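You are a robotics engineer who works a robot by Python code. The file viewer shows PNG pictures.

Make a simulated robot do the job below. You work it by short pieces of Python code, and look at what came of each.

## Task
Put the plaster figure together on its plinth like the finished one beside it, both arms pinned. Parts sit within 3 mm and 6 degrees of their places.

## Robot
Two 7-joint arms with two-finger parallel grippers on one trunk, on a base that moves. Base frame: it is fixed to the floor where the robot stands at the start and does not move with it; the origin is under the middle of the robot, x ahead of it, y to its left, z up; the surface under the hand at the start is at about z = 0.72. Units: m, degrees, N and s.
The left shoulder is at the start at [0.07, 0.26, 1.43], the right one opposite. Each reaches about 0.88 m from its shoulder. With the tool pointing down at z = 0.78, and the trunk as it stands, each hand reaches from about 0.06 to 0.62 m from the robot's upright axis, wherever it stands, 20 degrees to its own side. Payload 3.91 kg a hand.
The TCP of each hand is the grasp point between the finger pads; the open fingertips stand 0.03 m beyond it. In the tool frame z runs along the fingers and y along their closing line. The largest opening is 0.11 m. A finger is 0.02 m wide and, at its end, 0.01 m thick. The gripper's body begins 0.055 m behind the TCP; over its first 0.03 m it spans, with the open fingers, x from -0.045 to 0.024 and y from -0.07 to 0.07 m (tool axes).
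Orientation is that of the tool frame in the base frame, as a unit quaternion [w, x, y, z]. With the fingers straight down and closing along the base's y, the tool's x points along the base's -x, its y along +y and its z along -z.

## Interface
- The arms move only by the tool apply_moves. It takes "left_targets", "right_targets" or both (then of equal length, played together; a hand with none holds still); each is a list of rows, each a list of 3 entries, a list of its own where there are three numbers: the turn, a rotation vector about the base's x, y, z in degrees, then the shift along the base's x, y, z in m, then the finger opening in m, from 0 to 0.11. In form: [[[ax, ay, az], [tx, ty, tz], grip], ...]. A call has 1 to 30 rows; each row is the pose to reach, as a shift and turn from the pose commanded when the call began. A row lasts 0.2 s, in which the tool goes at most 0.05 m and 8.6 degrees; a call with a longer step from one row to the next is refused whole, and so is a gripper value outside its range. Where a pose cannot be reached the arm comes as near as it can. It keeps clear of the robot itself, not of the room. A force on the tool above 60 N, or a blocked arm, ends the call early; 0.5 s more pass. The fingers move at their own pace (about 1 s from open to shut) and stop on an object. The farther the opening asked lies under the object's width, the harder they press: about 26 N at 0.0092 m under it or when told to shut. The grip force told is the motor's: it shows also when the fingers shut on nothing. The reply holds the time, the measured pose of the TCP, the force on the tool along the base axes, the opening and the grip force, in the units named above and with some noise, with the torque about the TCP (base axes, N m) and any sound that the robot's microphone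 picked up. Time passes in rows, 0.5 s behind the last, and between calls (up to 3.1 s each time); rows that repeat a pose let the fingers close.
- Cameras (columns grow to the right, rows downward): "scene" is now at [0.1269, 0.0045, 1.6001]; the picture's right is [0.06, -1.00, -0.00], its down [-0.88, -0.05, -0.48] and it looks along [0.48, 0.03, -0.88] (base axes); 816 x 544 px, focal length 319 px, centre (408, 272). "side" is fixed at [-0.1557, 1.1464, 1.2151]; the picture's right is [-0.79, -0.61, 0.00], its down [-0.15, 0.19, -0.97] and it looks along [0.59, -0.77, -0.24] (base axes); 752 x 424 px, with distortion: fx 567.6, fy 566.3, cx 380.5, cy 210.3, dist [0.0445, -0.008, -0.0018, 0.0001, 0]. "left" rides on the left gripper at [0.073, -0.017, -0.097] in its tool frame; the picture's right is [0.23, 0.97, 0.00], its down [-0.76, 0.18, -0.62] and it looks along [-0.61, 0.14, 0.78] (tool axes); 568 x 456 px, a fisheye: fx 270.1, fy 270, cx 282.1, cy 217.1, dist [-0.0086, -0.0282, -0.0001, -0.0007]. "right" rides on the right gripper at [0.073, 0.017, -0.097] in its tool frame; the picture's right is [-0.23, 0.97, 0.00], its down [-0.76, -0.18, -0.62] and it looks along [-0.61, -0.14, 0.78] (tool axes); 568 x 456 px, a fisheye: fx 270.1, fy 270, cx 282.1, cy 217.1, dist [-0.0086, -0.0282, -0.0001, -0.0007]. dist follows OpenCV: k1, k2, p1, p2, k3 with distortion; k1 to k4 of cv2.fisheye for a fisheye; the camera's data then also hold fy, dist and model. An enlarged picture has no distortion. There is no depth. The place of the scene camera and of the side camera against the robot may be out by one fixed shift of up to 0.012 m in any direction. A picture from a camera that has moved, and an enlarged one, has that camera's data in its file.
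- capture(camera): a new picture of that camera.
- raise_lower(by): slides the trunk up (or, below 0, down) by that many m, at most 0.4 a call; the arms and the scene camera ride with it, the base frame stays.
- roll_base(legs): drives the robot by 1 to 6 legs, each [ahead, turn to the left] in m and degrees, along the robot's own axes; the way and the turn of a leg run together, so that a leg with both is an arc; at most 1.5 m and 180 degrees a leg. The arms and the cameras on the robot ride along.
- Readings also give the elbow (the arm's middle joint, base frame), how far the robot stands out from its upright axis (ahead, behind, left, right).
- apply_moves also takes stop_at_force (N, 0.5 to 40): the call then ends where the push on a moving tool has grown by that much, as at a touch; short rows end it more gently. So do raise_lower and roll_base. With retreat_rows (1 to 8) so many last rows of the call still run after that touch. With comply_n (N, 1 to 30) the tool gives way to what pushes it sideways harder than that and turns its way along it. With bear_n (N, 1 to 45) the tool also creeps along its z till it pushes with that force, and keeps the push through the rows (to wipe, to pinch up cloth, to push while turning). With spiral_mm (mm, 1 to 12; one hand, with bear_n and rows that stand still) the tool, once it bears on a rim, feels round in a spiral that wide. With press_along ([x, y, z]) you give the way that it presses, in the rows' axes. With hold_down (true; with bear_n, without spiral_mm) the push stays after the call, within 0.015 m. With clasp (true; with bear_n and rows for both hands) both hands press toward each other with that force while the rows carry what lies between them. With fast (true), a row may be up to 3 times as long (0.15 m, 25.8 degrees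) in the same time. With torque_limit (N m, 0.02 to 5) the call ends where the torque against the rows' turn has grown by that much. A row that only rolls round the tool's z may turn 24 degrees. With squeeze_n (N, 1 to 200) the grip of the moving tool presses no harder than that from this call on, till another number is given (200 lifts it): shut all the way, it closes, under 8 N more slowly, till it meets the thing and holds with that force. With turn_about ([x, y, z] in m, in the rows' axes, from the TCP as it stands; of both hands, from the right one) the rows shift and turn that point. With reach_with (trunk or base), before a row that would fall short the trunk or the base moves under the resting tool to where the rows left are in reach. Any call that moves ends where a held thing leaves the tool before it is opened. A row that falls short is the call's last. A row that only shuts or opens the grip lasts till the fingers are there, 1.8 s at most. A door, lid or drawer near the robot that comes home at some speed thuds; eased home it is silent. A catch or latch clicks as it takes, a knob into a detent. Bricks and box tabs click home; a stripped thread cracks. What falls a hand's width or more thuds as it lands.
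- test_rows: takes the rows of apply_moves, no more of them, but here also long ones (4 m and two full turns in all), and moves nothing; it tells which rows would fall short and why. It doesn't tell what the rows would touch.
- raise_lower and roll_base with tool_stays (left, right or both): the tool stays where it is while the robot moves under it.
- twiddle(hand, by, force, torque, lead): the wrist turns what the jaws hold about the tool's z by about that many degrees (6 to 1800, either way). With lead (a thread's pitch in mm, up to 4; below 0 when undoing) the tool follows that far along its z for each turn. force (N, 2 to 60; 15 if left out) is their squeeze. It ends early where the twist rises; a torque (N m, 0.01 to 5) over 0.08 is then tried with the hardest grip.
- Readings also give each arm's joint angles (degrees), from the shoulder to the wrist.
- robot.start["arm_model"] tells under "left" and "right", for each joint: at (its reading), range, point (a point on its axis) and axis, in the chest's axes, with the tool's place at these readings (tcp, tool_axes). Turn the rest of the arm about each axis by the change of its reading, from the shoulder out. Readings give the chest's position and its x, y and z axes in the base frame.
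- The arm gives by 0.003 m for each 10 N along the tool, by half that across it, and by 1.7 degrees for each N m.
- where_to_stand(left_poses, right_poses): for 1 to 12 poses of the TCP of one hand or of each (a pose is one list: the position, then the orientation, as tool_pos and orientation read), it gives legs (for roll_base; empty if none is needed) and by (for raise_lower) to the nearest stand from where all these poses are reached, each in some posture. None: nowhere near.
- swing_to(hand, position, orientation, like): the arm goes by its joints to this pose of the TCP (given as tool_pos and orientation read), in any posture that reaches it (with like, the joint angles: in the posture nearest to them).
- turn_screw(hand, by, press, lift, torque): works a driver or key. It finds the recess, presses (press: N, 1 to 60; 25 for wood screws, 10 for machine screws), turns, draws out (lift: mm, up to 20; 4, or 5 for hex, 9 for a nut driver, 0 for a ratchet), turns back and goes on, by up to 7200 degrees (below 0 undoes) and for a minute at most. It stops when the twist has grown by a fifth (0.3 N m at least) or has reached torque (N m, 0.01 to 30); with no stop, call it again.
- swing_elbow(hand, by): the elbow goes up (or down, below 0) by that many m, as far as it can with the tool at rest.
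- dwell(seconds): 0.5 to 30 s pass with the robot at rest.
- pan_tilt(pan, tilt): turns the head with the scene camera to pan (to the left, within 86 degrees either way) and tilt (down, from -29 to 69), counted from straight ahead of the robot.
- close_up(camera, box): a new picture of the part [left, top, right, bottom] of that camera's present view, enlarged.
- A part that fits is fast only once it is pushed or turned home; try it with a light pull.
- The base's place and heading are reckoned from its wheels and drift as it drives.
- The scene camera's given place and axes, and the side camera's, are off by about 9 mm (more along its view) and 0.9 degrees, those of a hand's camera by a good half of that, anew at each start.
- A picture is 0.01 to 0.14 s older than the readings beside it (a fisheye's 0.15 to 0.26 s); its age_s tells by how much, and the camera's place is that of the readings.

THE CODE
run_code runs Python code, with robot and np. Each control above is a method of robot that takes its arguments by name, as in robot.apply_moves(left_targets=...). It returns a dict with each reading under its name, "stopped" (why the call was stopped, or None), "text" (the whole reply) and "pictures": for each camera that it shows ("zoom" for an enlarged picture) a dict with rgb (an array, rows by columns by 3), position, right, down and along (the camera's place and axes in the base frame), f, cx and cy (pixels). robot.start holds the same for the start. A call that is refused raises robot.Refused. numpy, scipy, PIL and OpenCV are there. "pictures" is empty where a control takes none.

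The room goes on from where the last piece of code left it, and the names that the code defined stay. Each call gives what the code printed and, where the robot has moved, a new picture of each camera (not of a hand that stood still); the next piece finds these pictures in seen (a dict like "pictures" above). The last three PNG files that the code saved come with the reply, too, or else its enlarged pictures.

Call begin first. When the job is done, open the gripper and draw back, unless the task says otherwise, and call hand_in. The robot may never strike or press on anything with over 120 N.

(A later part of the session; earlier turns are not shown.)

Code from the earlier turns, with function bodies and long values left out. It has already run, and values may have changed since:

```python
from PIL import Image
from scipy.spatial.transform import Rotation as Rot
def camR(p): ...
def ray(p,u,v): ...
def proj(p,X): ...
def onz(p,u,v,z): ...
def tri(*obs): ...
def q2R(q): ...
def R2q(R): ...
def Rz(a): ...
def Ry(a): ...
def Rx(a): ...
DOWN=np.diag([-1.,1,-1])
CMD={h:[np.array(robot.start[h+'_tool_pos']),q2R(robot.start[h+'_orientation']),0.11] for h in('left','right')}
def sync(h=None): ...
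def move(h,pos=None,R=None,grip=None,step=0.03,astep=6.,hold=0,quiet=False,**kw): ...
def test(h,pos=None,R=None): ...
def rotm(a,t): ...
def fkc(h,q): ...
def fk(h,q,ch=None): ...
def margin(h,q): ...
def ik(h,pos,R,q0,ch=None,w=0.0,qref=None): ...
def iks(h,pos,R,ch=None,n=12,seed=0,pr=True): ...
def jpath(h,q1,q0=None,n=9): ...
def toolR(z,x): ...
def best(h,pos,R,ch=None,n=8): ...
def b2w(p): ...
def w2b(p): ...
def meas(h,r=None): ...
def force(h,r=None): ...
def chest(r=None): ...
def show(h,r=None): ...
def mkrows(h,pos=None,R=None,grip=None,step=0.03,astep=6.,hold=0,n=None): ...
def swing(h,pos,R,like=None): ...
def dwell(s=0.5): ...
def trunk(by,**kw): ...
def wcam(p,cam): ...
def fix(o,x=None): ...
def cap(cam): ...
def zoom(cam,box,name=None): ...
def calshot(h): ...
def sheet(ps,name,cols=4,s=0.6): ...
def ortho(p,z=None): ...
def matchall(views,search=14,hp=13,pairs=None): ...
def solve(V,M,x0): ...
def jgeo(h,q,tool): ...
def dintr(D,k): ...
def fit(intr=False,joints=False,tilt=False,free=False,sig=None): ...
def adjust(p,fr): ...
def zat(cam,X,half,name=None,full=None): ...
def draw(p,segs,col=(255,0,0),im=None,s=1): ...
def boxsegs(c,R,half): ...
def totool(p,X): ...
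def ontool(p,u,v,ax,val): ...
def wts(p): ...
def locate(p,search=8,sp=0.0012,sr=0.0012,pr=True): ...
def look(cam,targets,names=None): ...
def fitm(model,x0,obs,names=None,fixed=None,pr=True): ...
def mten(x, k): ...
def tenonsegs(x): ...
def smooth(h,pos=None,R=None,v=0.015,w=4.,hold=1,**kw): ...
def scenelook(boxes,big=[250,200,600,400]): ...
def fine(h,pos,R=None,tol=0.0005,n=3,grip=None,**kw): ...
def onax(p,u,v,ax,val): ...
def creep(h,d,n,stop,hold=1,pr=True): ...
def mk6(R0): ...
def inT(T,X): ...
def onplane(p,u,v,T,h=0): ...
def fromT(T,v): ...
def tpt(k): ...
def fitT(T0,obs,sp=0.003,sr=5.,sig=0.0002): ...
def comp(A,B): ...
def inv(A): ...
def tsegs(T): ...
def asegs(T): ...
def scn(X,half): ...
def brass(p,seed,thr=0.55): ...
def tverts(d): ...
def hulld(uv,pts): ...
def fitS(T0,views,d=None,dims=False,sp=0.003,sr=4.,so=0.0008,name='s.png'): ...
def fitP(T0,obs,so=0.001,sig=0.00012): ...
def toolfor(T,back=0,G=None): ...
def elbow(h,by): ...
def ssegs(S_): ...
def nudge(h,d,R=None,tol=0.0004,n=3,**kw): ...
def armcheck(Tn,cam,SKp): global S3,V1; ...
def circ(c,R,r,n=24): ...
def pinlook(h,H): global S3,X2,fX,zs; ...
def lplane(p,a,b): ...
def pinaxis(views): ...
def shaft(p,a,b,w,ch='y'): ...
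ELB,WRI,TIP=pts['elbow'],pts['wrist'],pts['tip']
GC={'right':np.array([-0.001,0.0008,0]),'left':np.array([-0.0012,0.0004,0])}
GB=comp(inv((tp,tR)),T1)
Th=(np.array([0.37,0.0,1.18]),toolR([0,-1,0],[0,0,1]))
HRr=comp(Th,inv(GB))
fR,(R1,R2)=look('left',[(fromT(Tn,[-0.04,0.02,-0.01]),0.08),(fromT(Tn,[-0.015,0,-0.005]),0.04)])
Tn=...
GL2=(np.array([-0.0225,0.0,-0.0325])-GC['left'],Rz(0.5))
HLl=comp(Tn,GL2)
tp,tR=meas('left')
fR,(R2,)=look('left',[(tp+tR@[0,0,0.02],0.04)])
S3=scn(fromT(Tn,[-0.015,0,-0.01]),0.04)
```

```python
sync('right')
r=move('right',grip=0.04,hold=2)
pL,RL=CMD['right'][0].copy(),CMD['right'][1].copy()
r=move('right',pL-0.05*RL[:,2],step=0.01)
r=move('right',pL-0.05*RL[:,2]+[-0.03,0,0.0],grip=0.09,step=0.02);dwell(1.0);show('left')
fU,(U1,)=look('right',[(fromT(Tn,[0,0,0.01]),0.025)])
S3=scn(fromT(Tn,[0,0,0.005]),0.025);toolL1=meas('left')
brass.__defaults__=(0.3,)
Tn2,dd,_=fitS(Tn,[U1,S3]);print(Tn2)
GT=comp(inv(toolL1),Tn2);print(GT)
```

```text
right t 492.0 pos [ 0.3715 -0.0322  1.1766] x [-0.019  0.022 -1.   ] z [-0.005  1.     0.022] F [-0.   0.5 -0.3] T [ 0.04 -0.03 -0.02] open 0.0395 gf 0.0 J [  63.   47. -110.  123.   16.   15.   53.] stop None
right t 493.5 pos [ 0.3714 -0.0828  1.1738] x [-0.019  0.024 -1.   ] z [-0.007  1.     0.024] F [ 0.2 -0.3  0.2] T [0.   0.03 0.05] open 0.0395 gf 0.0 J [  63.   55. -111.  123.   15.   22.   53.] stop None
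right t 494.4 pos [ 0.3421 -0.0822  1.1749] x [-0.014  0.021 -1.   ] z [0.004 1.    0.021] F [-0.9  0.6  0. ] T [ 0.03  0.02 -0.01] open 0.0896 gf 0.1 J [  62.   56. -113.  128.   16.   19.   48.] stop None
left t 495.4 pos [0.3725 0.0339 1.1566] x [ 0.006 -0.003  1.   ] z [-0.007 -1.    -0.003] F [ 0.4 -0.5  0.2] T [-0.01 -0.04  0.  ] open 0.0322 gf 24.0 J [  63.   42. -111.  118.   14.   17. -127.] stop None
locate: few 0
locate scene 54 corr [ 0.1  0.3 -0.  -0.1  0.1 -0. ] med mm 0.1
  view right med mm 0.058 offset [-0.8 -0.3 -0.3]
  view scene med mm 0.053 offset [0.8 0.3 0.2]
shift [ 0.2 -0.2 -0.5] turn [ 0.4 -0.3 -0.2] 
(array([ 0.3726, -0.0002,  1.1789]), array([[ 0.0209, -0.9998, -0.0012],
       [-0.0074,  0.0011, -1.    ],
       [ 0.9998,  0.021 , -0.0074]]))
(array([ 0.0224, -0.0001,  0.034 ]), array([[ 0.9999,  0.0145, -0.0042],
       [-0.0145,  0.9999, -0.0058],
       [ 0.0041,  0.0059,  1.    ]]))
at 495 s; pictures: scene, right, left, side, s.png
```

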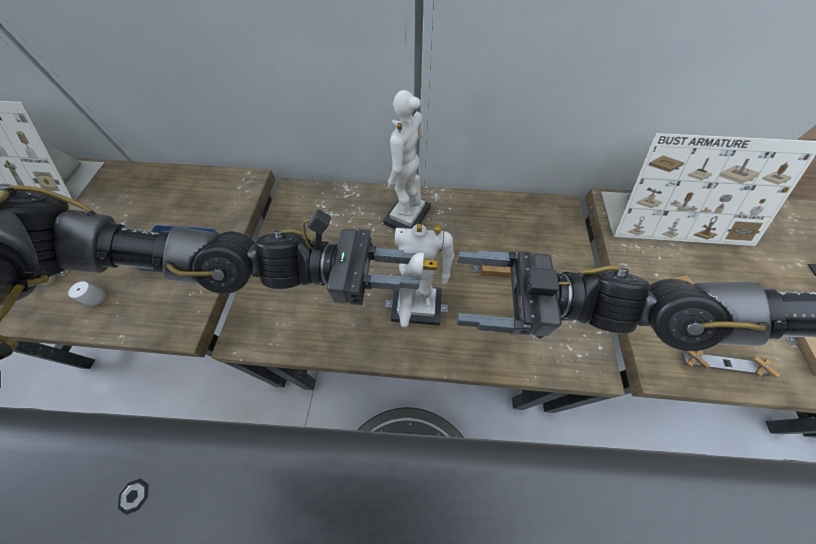

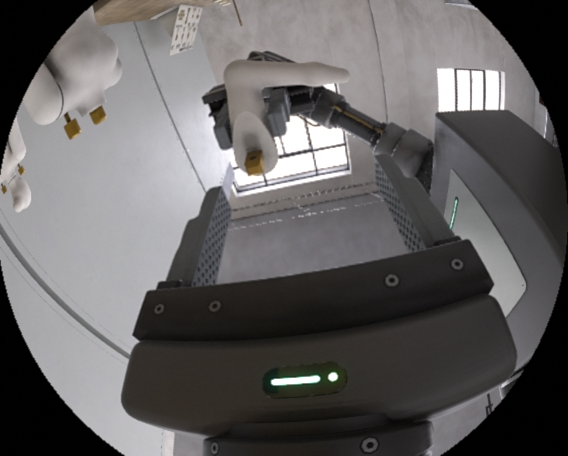

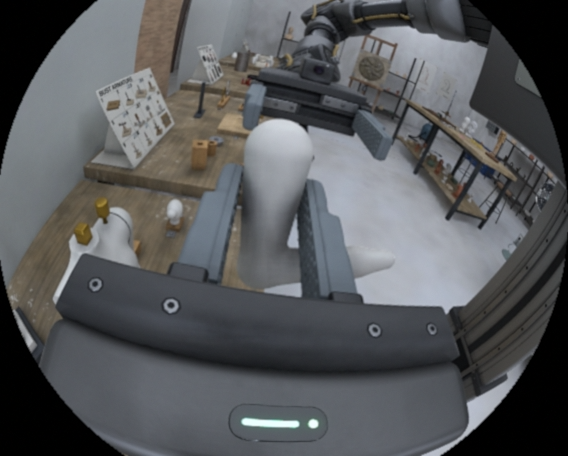

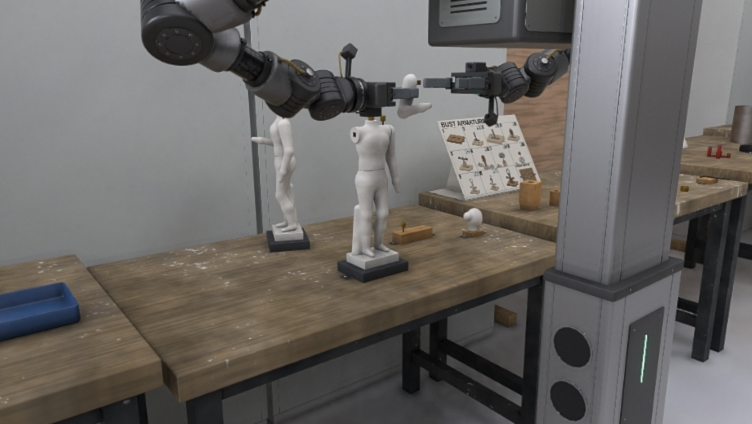

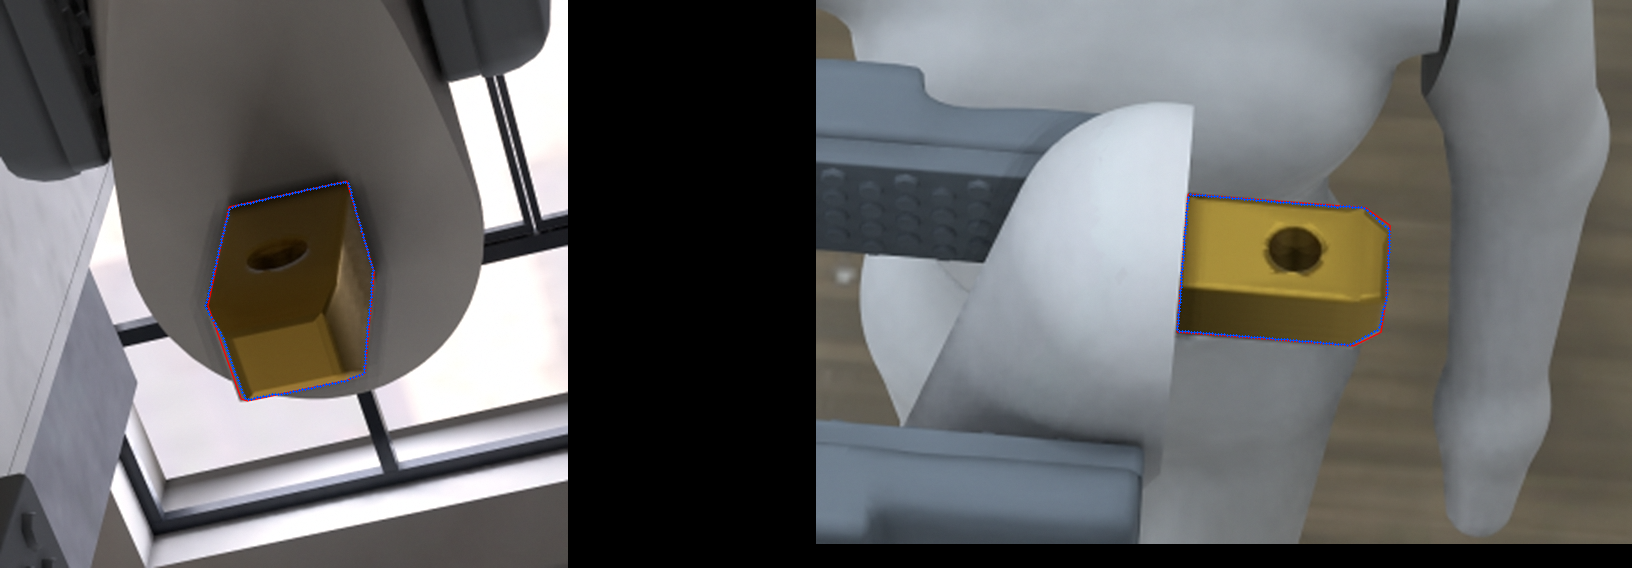

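```python
SK2=(np.array([0.5022,0.0594,1.0615]),Rz(-0.3)@toolR([0,-1,0],[0,0,1]))
sync()
r=smooth('left',[0.39,0.19,1.15],v=0.025)
w=toolfor(SK2,0.10);test('left',*w)
r=smooth('left',*w,v=0.025)
r=move('right',[0.39,-0.16,1.20],None,grip=0.04)
test('right',[0.46,-0.10,1.19],Rz(90)@DOWN)
r=move('right',[0.46,-0.10,1.19],Rz(90)@DOWN,astep=8)
test('right',[0.5,0.013,1.18],Rz(180)@DOWN)
```

```text
left t 497.7 pos [0.3901 0.1904 1.1516] x [ 0.005 -0.002  1.   ] z [-0.006 -1.    -0.002] F [-0.9 -0.4 -0.3] T [ 0.01 -0.03  0.03] open 0.0322 gf 23.9 J [  66.   61. -112.  112.   12.   42. -126.] stop None
every row is in reach
left t 500.2 pos [0.5045 0.1929 1.0393] x [-0.011 -0.002  1.   ] z [-0.014 -1.    -0.003] F [-0.7 -0.3  0.5] T [ 0.03 -0.02  0.02] open 0.0322 gf 23.7 J [  54.   41. -103.   70.   18.   62. -120.] stop None
right t 501.6 pos [ 0.3913 -0.1609  1.1999] x [-0.017  0.02  -1.   ] z [0.001 1.    0.02 ] F [-0.  -0.3  0.2] T [ 0.02  0.01 -0.01] open 0.0403 gf 0.1 J [  67.   66. -110.  121.   12.   35.   57.] stop None
every row is in reach
right t 505.0 pos [ 0.4597 -0.0976  1.1896] x [ 0.001 -1.     0.004] z [-0.001 -0.004 -1.   ] F [-0.3  0.4 -0.3] T [-0.01  0.02  0.  ] open 0.0403 gf 0.1 J [ 113.   14. -117.  115.  -62.   12.  100.] stop None
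every row is in reach
at 505 s; pictures: scene, right, left, side
```

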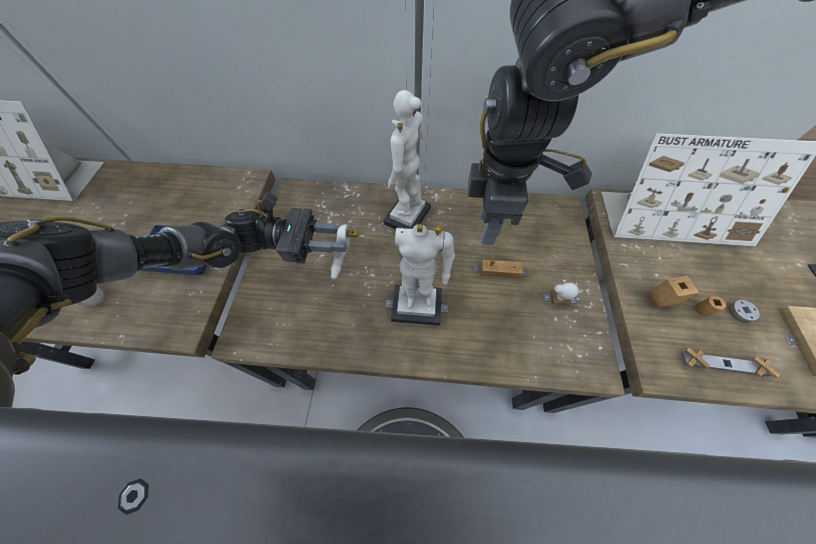

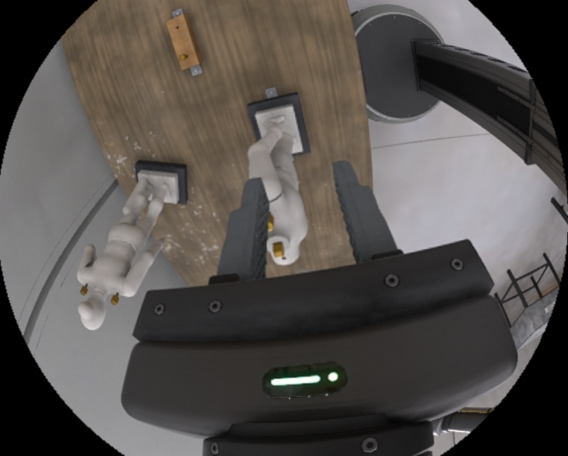

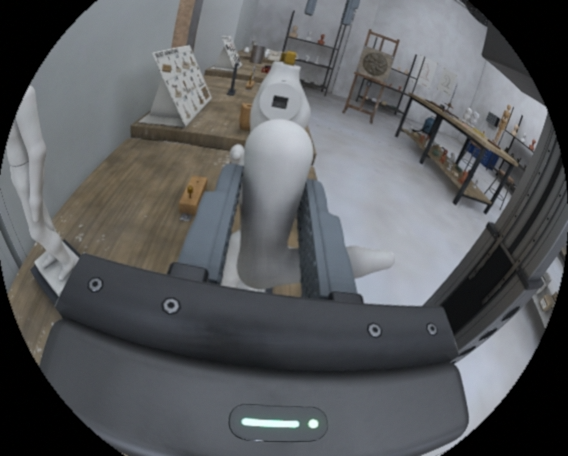

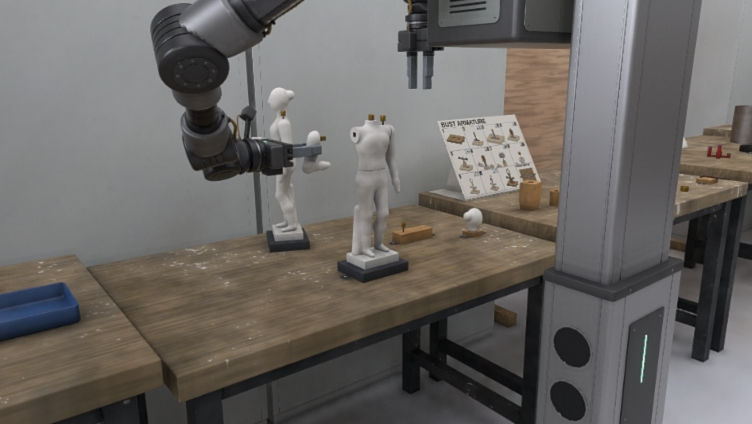

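```python
Rn=Rz(269.7)@DOWN
r=move('right',[0.5,0.013,1.185],Rz(180)@DOWN,astep=8)
r=move('right',[0.5,0.013,1.18],Rn,astep=8)
fine('right',[0.5,0.014,1.155],Rn,n=2)
fV,(V1,)=look('right',[([0.5,0.013,1.10],0.025)])
ND=dict(h1=0.00475,h2=0.00475,L=0.0122,ch=0.00124,Ltop=0.015)
brass.__defaults__=(0.33,)
NK,dd,off=fitS((np.array([0.4999,0.0134,1.0926]),Rz(-0.3)),[V1],ND,sr=0.5,sp=0.001,so=1e-5);print(NK)
tgt=np.array([NK[0][0],NK[0][1],1.1235])-Rn@np.array([-0.001,0.0015,0])-fV['fr'][:3]*[1,1,0];print(tgt)
r=move('right',[tgt[0],tgt[1],1.138],Rn,grip=0.024,step=0.006)
r=move('right',tgt,Rn,step=0.004,stop_at_force=3)
fine('right',tgt,Rn,n=2,stop_at_force=3)
fV,(V1,)=look('right',[([0.5,0.013,1.10],0.025)])
Image.fromarray(V1['rgb']).save('z1.png')
```

```text
right t 507.8 pos [0.4996 0.0142 1.1852] x [ 1.    -0.001  0.   ] z [ 0.    -0.002 -1.   ] F [-0.1 -0.  -0.4] T [ 0.01 -0.02  0.01] open 0.0403 gf 0.1 J [ 115.   -5. -124.   94.  -53.   23.   11.] stop None
right t 510.7 pos [0.5013 0.0138 1.1811] x [0.006 1.    0.   ] z [ 0.003  0.    -1.   ] F [-0.   0.1  0.2] T [0.03 0.03 0.02] open 0.0403 gf 0.1 J [ 116.   -6. -126.   94.  -50.   23.  -78.] stop None
right t 515.2 pos [0.5002 0.0147 1.1546] x [0.006 1.    0.   ] z [ 0.003  0.    -1.   ] F [-0.4 -1.2  0.7] T [-0.   -0.02  0.02] open 0.0403 gf 0.1 J [ 113.   -6. -127.   94.  -49.   20.  -78.] stop None
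locate right 9 corr [ 0.5  0.2  0.7  0.5  0.4 -0.4] med mm 0.16
  view right med mm 0.041 offset [ 0.  0. -0.]
shift [ 1.8  0.1 -0.5] turn [-0.9 -0.3  0.3] 
(array([0.5017, 0.0135, 1.0921]), array([[ 1.    ,  0.0002, -0.0044],
       [-0.0001,  0.9999,  0.015 ],
       [ 0.0044, -0.015 ,  0.9999]]))
[0.4997 0.0142 1.1235]
right t 516.3 pos [0.4989 0.0131 1.1372] x [ 0.006  1.    -0.001] z [-0.006 -0.001 -1.   ] F [-0.1 -0.  -0.3] T [-0.01 -0.01 -0.04] open 0.0244 gf 0.1 J [ 110.   -6. -127.   92.  -50.   19.  -79.] stop None
right t 517.5 pos [0.4987 0.0146 1.1232] x [ 0.006  1.    -0.001] z [-0.006 -0.001 -1.   ] F [0.5 1.  0.4] T [0.03 0.02 0.  ] open 0.0244 gf 0.0 J [ 108.   -7. -128.   92.  -50.   18.  -79.] stop None
right t 520.2 pos [0.4988 0.0141 1.1233] x [-0.001  1.     0.006] z [ 0.002  0.006 -1.   ] F [ 0.6 -0.3  0.6] T [-0.01  0.01  0.  ] open 0.0244 gf 0.0 J [ 108.   -6. -128.   92.  -49.   16.  -80.] stop None
locate right 13 corr [ 2.  -1.7 -1.1  0.1 -0.  -2.2] med mm 0.19
at 520 s; pictures: scene, right, side, s.png, z1.png
```

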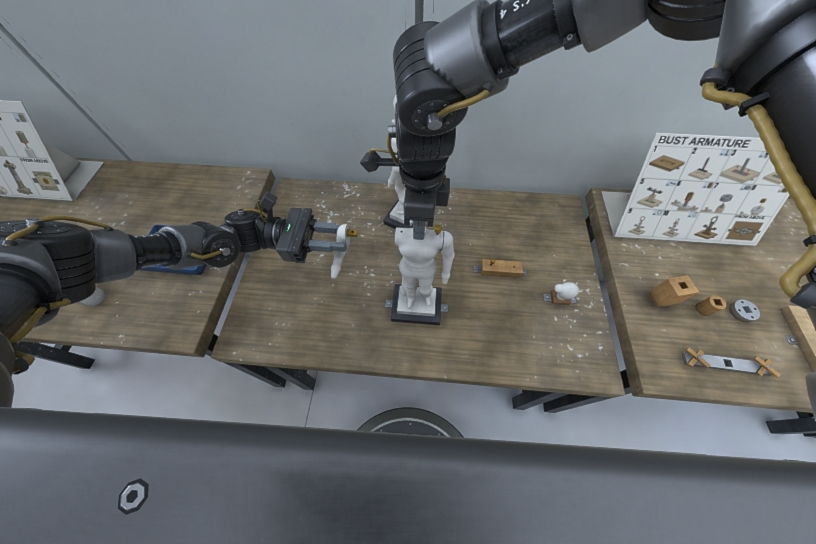

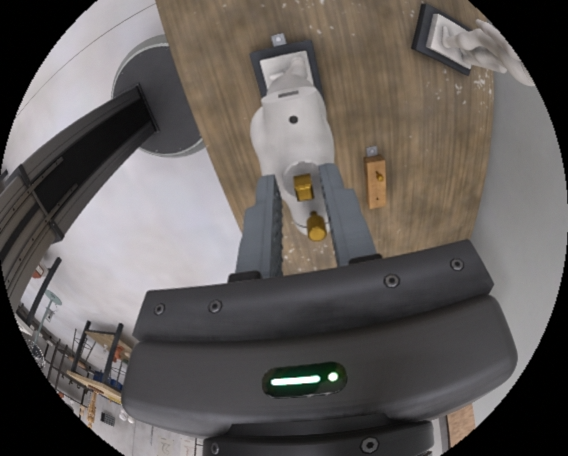

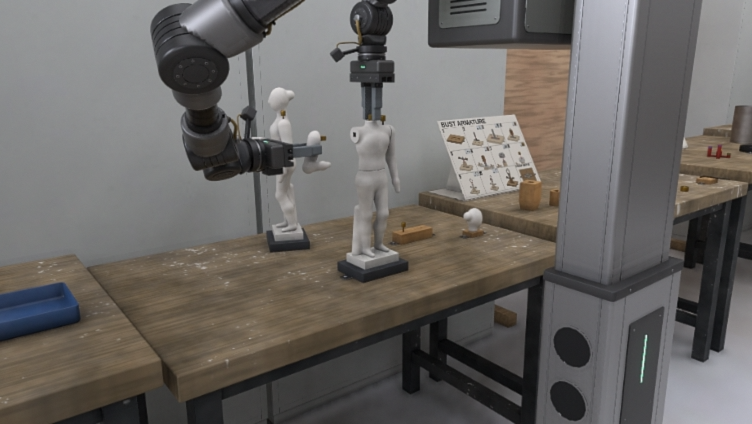

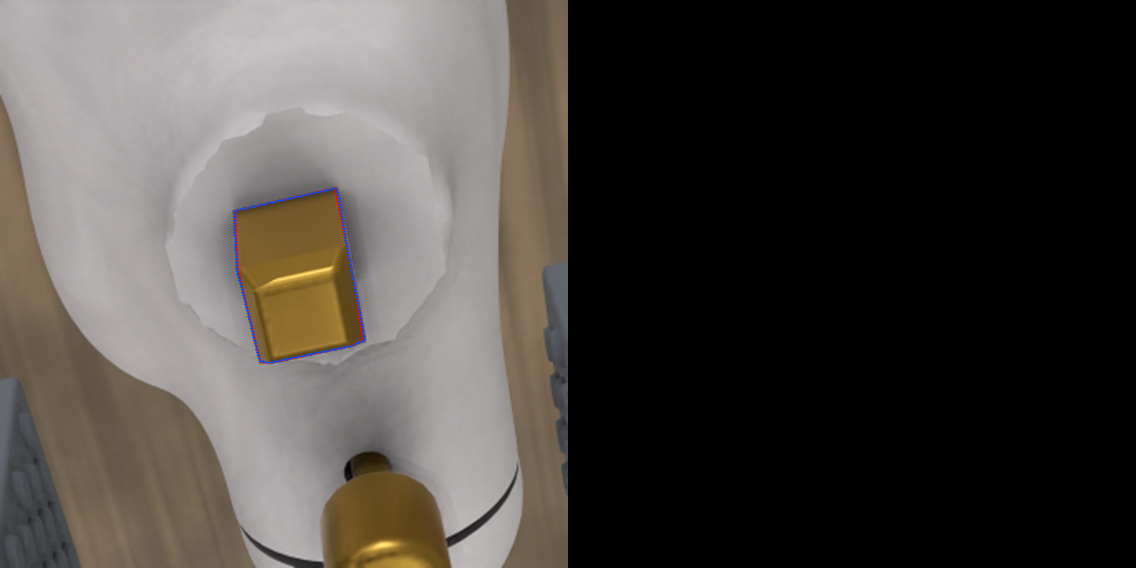

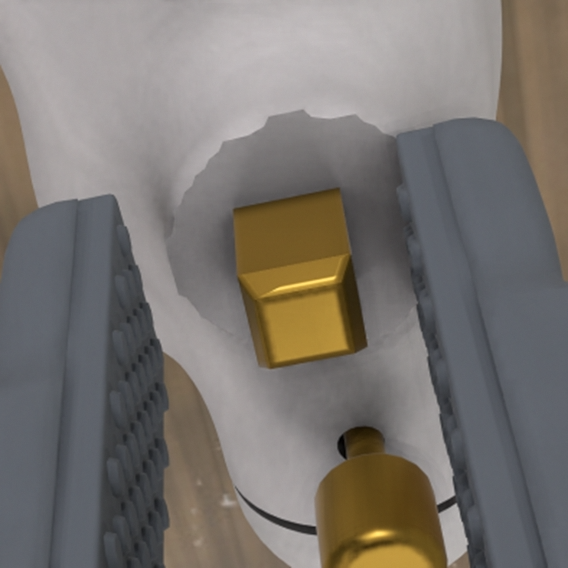

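```python
nudge('right',[0.0019,0,0],Rn,n=3,stop_at_force=3)
p=cap('right');print(brass(zoom('right',[280,160,325,205]),(284,300)).mean(0)*45/568+[280,160])
r=move('right',grip=0.014)
r=move('right',grip=0.0,hold=3)
dwell(0.5);sync('left')
fN,(N2,)=look('left',[(SK2[0],0.025)]);N2=fix(N2)
w=toolfor(SK2,0.032)
r=smooth('left',*w,v=0.01)
fine('left',*w,n=2);show('right')
Tn=comp(meas('left'),GT)
brass.__defaults__=(0.4,)
Tm=armcheck(Tn,'right',SK2);p0=meas('left')
Image.fromarray(draw(N2,ssegs(SK2))).save('z3.png')
```

```text
right t 524.7 pos [0.5012 0.0143 1.1227] x [ 0.006  1.    -0.002] z [-0.007 -0.002 -1.   ] F [-0.9  0.1 -0.2] T [ 0.    0.   -0.04] open 0.0244 gf 0.1 J [ 108.   -7. -128.   91.  -50.   18.  -80.] stop None
[301.0032 186.3084]
right t 525.7 pos [0.5008 0.0141 1.1214] x [ 0.006  1.    -0.002] z [-0.007 -0.002 -1.   ] F [ 0.2  0.4 -0.6] T [ 0.01 -0.01 -0.03] open 0.0143 gf 0.0 J [ 108.   -7. -128.   91.  -50.   18.  -80.] stop None
right t 526.8 pos [0.5011 0.0144 1.1212] x [ 0.006  1.    -0.002] z [-0.007 -0.002 -1.   ] F [0.2 0.8 0.5] T [-0.    0.01 -0.01] open 0.0097 gf 26.2 J [ 108.   -7. -128.   91.  -50.   18.  -80.] stop None
locate: few 2
left t 529.8 pos [0.5019 0.1231 1.039 ] x [-0.013  0.006  1.   ] z [-0.013 -1.     0.006] F [-0.9 -0.4 -0.5] T [-0.02  0.03  0.01] open 0.0321 gf 23.2 J [  54.   36. -104.   74.   17.   54. -121.] stop None
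left t 532.3 pos [0.5043 0.1256 1.0389] x [-0.011  0.005  1.   ] z [-0.013 -1.     0.005] F [-0.  -1.4 -0.3] T [ 0.02 -0.05  0.01] open 0.0321 gf 22.9 J [  55.   36. -104.   73.   17.   54. -121.] stop None
right t 532.3 pos [0.5011 0.0144 1.1212] x [ 0.006  1.    -0.002] z [-0.007 -0.002 -1.   ] F [0.6 0.8 0.8] T [-0.02 -0.03 -0.02] open 0.0097 gf 26.2 J [ 108.   -7. -128.   91.  -50.   18.  -80.] stop None
locate right 11 corr [ 1.2 -1.1 -1.4 -0.3  0.5 -0.6] med mm 0.14
locate scene 59 corr [ 0.   0.7  0.1 -0.6 -0.1 -0.1] med mm 0.08
  view right med mm 0.078 offset [-0.2 -0.4 -0. ]
  view scene med mm 0.105 offset [ 0.2  0.5 -0.1]
shift [-0.   0.7 -1.7] turn [ 0.  -0.4  1.5] 
(array([0.5037, 0.0924, 1.0598]), array([[-0.0225, -0.9997, -0.0064],
       [-0.0068,  0.0065, -1.    ],
       [ 0.9997, -0.0224, -0.007 ]]))
gap 0.010773283772062162
at 532 s; pictures: scene, right, left, side, z1.png, z2.png, z3.png
```

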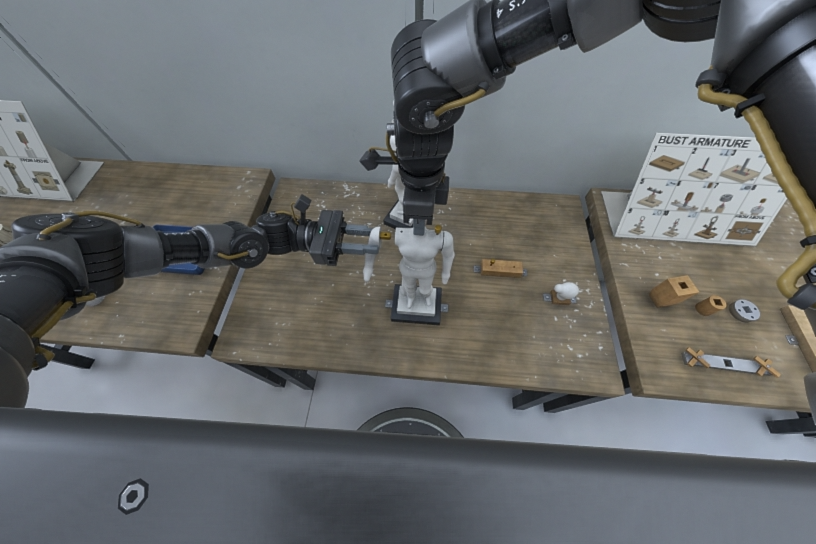

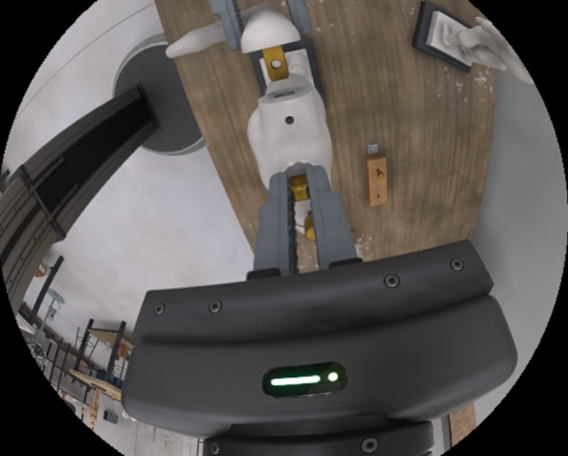

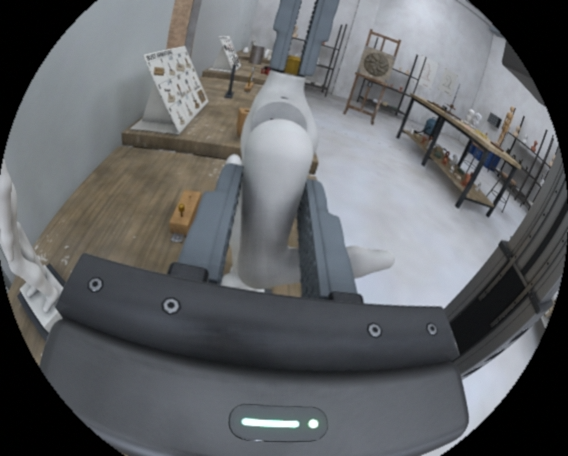

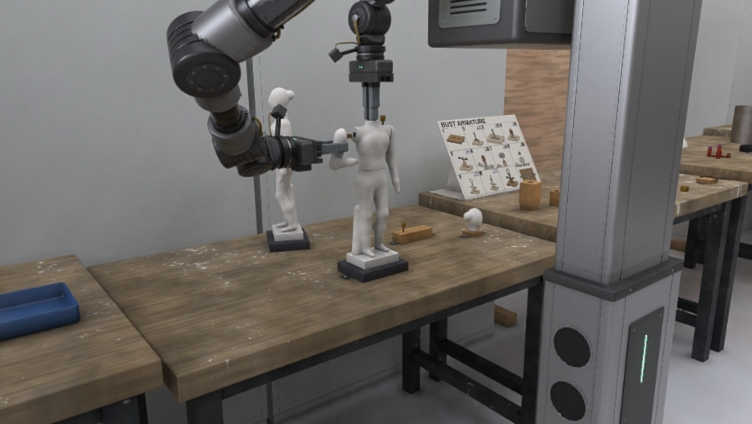

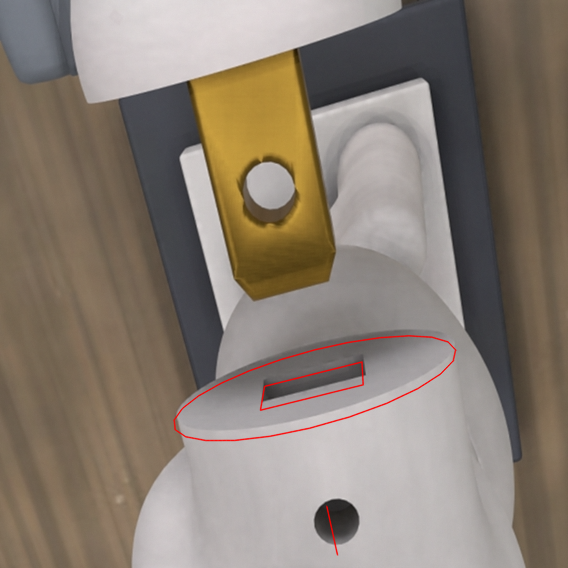

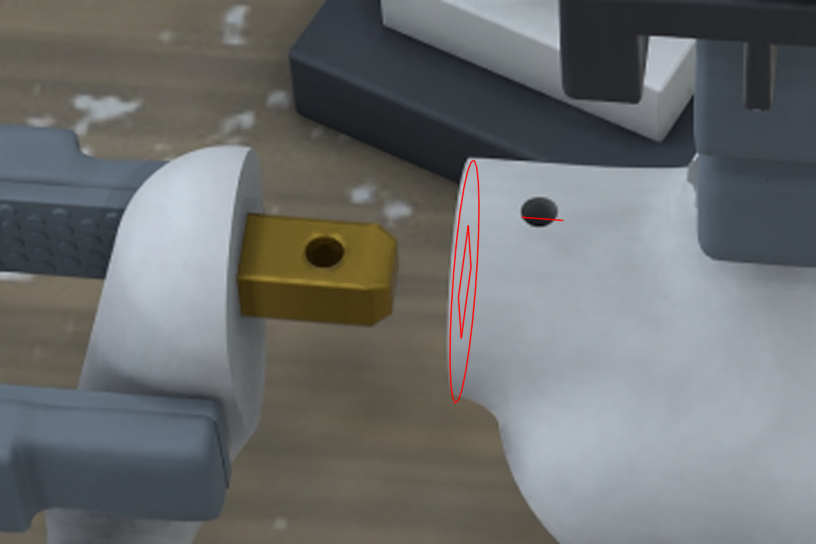

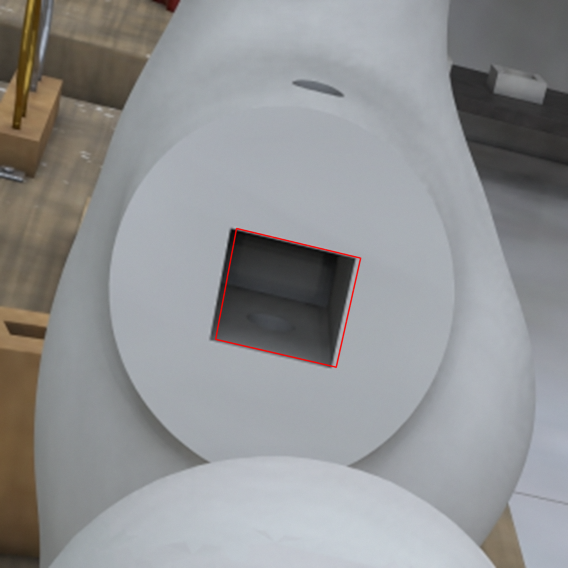

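```python
nudge('left',[0.0002,-0.006,0.0004],n=3)
Tn=comp(meas('left'),comp(inv(p0),Tm))
SK2=(SK2[0]+[0,0.0008,0],SK2[1])
Tm=armcheck(Tn,'right',SK2);p0=meas('left')
```

```text
left t 536.6 pos [0.5062 0.1195 1.0384] x [-0.012  0.006  1.   ] z [-0.01  -1.     0.005] F [ 0.5 -0.4 -0.7] T [ 0.01 -0.03 -0.04] open 0.0321 gf 23.6 J [  55.   35. -104.   73.   17.   54. -121.] stop None
locate right 11 corr [ 1.1 -1.1 -1.3 -0.2  0.9 -0.1] med mm 0.13
locate scene 59 corr [ 0.   0.8  0.1 -0.6 -0.  -0.1] med mm 0.08
  view right med mm 0.098 offset [-0.1 -0.8 -0. ]
  view scene med mm 0.106 offset [0.1 0.9 0. ]
shift [ 0.5  1.2 -0. ] turn [-0.1 -0.4  0.6] 
(array([0.5062, 0.0874, 1.0593]), array([[-0.0346, -0.9994, -0.0047],
       [-0.0133,  0.0051, -0.9999],
       [ 0.9993, -0.0345, -0.0135]]))
gap 0.005034453569952347
at 537 s; pictures: scene, left, side, z1.png, z2.png
```

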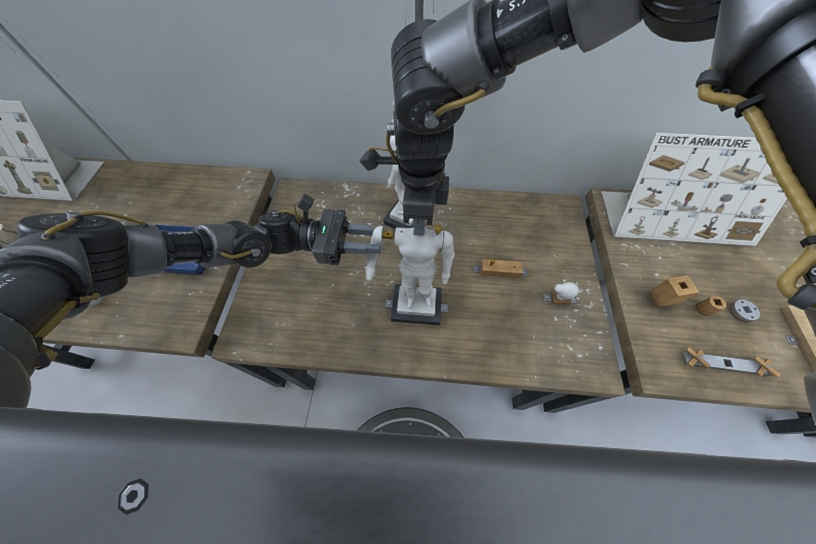

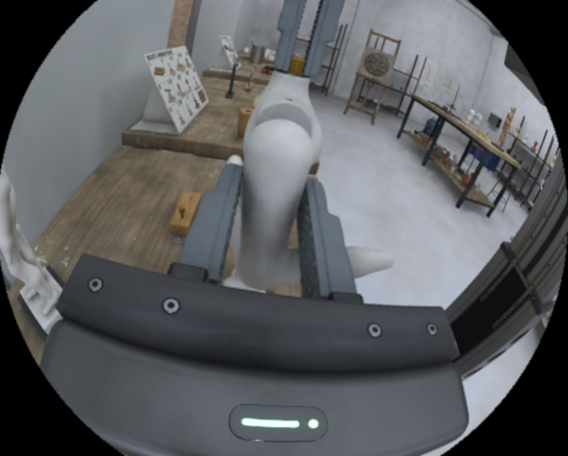

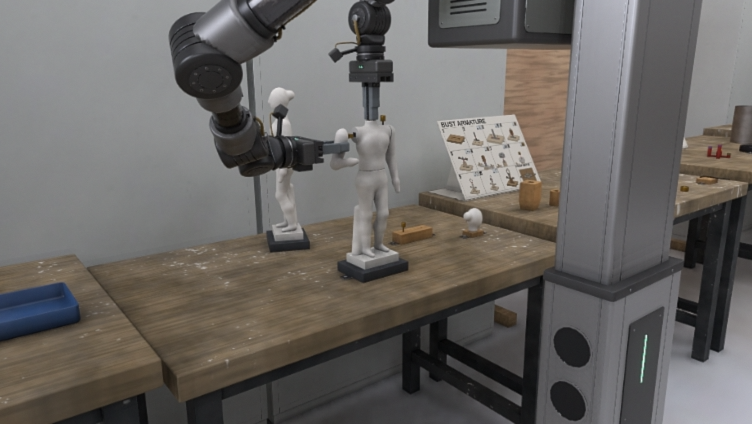

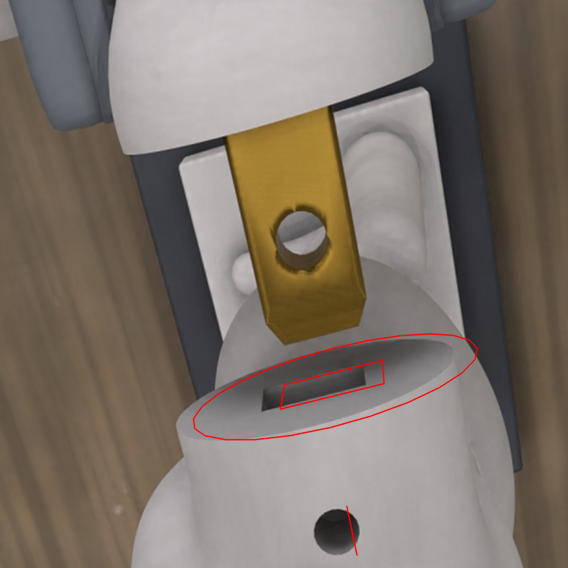

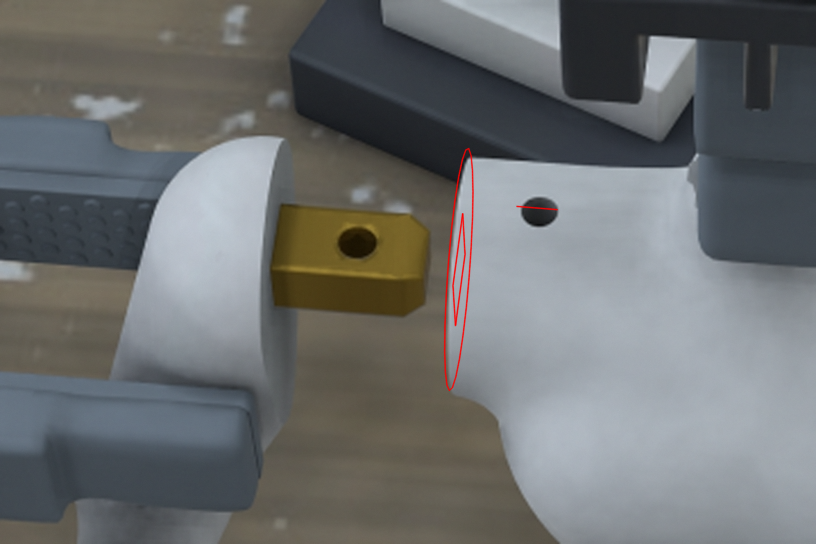

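```python
def fine2(h,pos,R,wt=(1,1,1),tol=0.0005,n=8,gain=0.8,**kw):
    pos=np.array(pos,float);wt=np.array(wt)
    for i in range(n):
        dwell(0.5);sync(h);p,Rm=meas(h);e=pos-p
        print('   err',np.round(e*1000,1))
        if np.abs(e*wt).max()<tol: break
        Rc=R if np.degrees(Rot.from_matrix(Rm@R.T).magnitude())>0.6 else Rm
        r=move(h,p+gain*e*(wt>0),Rc,step=0.005,astep=3,quiet=True,**kw)
        if r['stopped']:break
    else: dwell(0.5);sync(h)
    show(h)
fine2('left',p0[0]+[-0.0021,0,0.0012],Ry(0.5)@p0[1],wt=(1,0.3,1))
Tn=comp(meas('left'),comp(inv(p0),Tm))
Tm=armcheck(Tn,'right',SK2);p0=meas('left')
```

```text
err [-2.1  0.   1.2]
   err [ 0.2 -1.5 -0.1]
left t 538.3 pos [0.504  0.121  1.0397] x [-0.013  0.006  1.   ] z [-0.009 -1.     0.006] F [-0.3 -1.  -0.1] T [0.02 0.01 0.  ] open 0.0321 gf 22.9 J [  55.   36. -104.   74.   17.   54. -121.] stop None
locate right 11 corr [ 1.1 -1.2 -1.2 -0.2  0.8 -0.3] med mm 0.15
locate scene 57 corr [ 0.1  0.9  0.1 -0.7 -0.  -0.1] med mm 0.08
  view right med mm 0.107 offset [-0.3 -1.  -0.3]
  view scene med mm 0.097 offset [0.3 0.9 0.3]
shift [ 0.6 -1.3 -0.5] turn [-0.1 -0.1  0.2] 
(array([0.5046, 0.0877, 1.0601]), array([[-0.0387, -0.9992, -0.005 ],
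       [-0.0139,  0.0056, -0.9999],
       [ 0.9992, -0.0386, -0.0141]]))
gap 0.0052663338887526875
at 538 s; pictures: scene, side, z1.png, z2.png
```

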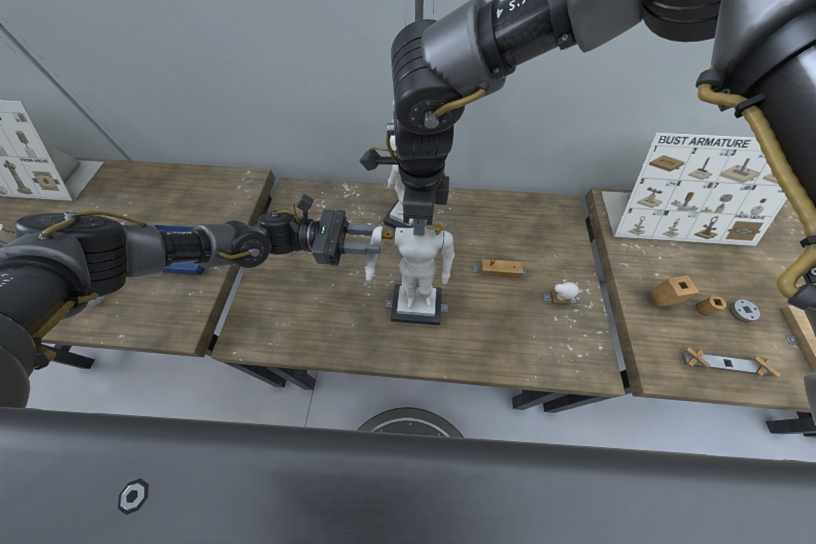

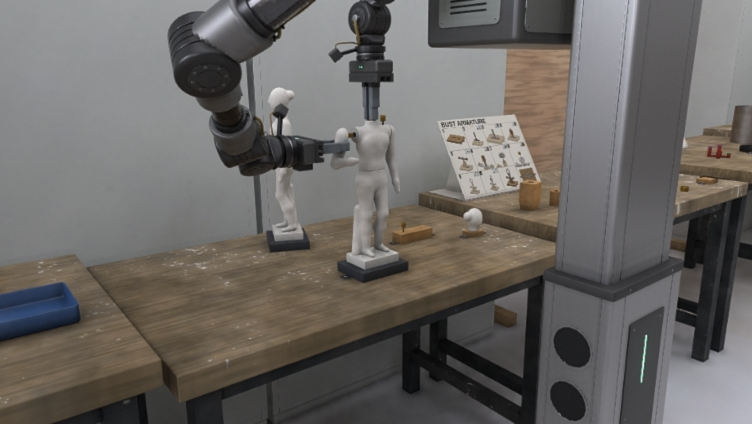

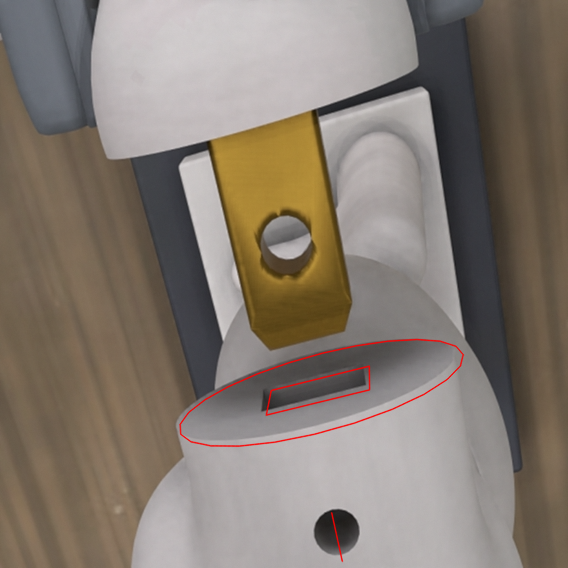

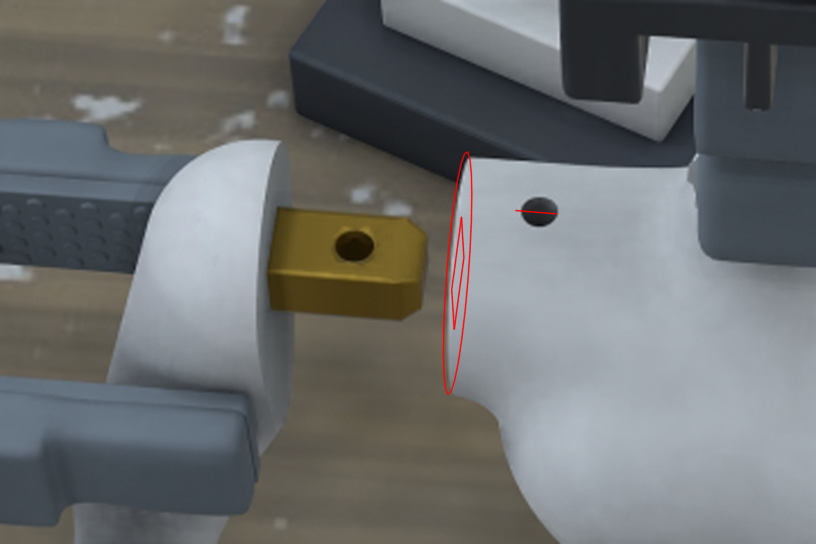

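```python
dwell(0.5);sync('left');p0=meas('left');dA=np.array([-0.012,-1,0.])
r=move('left',p0[0]+dA*0.013+[-0.0003,0,0],step=0.002,stop_at_force=3);show('right')
if not r['stopped']:
    r=move('left',p0[0]+dA*0.024,step=0.002,stop_at_force=3);show('right')
dwell(0.5);show('left');print('went',meas('left')[0]-p0[0])
fV,(V1,)=look('right',[(fromT(SK2,[0,0,0.002]),0.028)])
S3=scn(fromT(SK2,[0,0,0]),0.03)
Image.fromarray(V1['rgb']).save('z1.png');Image.fromarray(S3['rgb']).save('z2.png')
```

```text
left t 540.8 pos [0.5035 0.1077 1.0416] x [-0.012  0.004  1.   ] z [-0.012 -1.     0.003] F [0.7 0.2 0.5] T [0.06 0.02 0.03] open 0.0321 gf 23.7 J [  55.   35. -104.   74.   17.   52. -121.] stop None
right t 540.8 pos [0.5012 0.0143 1.1212] x [ 0.006  1.    -0.002] z [-0.007 -0.002 -1.   ] F [-0.4 -0.1  0.1] T [ 0.01 -0.04  0.  ] open 0.0097 gf 25.9 J [ 108.   -7. -128.   91.  -50.   18.  -80.] stop None
left t 542.7 pos [0.5032 0.0974 1.0405] x [-0.014  0.003  1.   ] z [-0.01  -1.     0.003] F [1.3 0.6 0.9] T [ 0.06 -0.   -0.01] open 0.0321 gf 24.2 J [  55.   34. -104.   74.   16.   51. -121.] stop None
right t 542.7 pos [0.501  0.0142 1.1212] x [ 0.006  1.    -0.002] z [-0.004 -0.002 -1.   ] F [ 0.8 -0.8  1. ] T [ 0.03 -0.06  0.03] open 0.0097 gf 26.3 J [ 108.   -7. -128.   91.  -50.   18.  -80.] stop None
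left t 543.2 pos [0.5032 0.0974 1.0405] x [-0.012  0.002  1.   ] z [-0.011 -1.     0.002] F [-0.2 -0.7  0.2] T [ 0.11 -0.   -0.03] open 0.0321 gf 23.7 J [  55.   34. -104.   74.   16.   51. -121.] stop None
went [-0.0007 -0.0235  0.0008]
locate right 11 corr [ 1.1 -1.2 -1.2 -0.1  0.7 -0.2] med mm 0.14
locate scene 60 corr [ 0.2  0.7  0.1 -0.6  0.2 -0.1] med mm 0.08
at 543 s; pictures: scene, left, side, z1.png, z2.png
```

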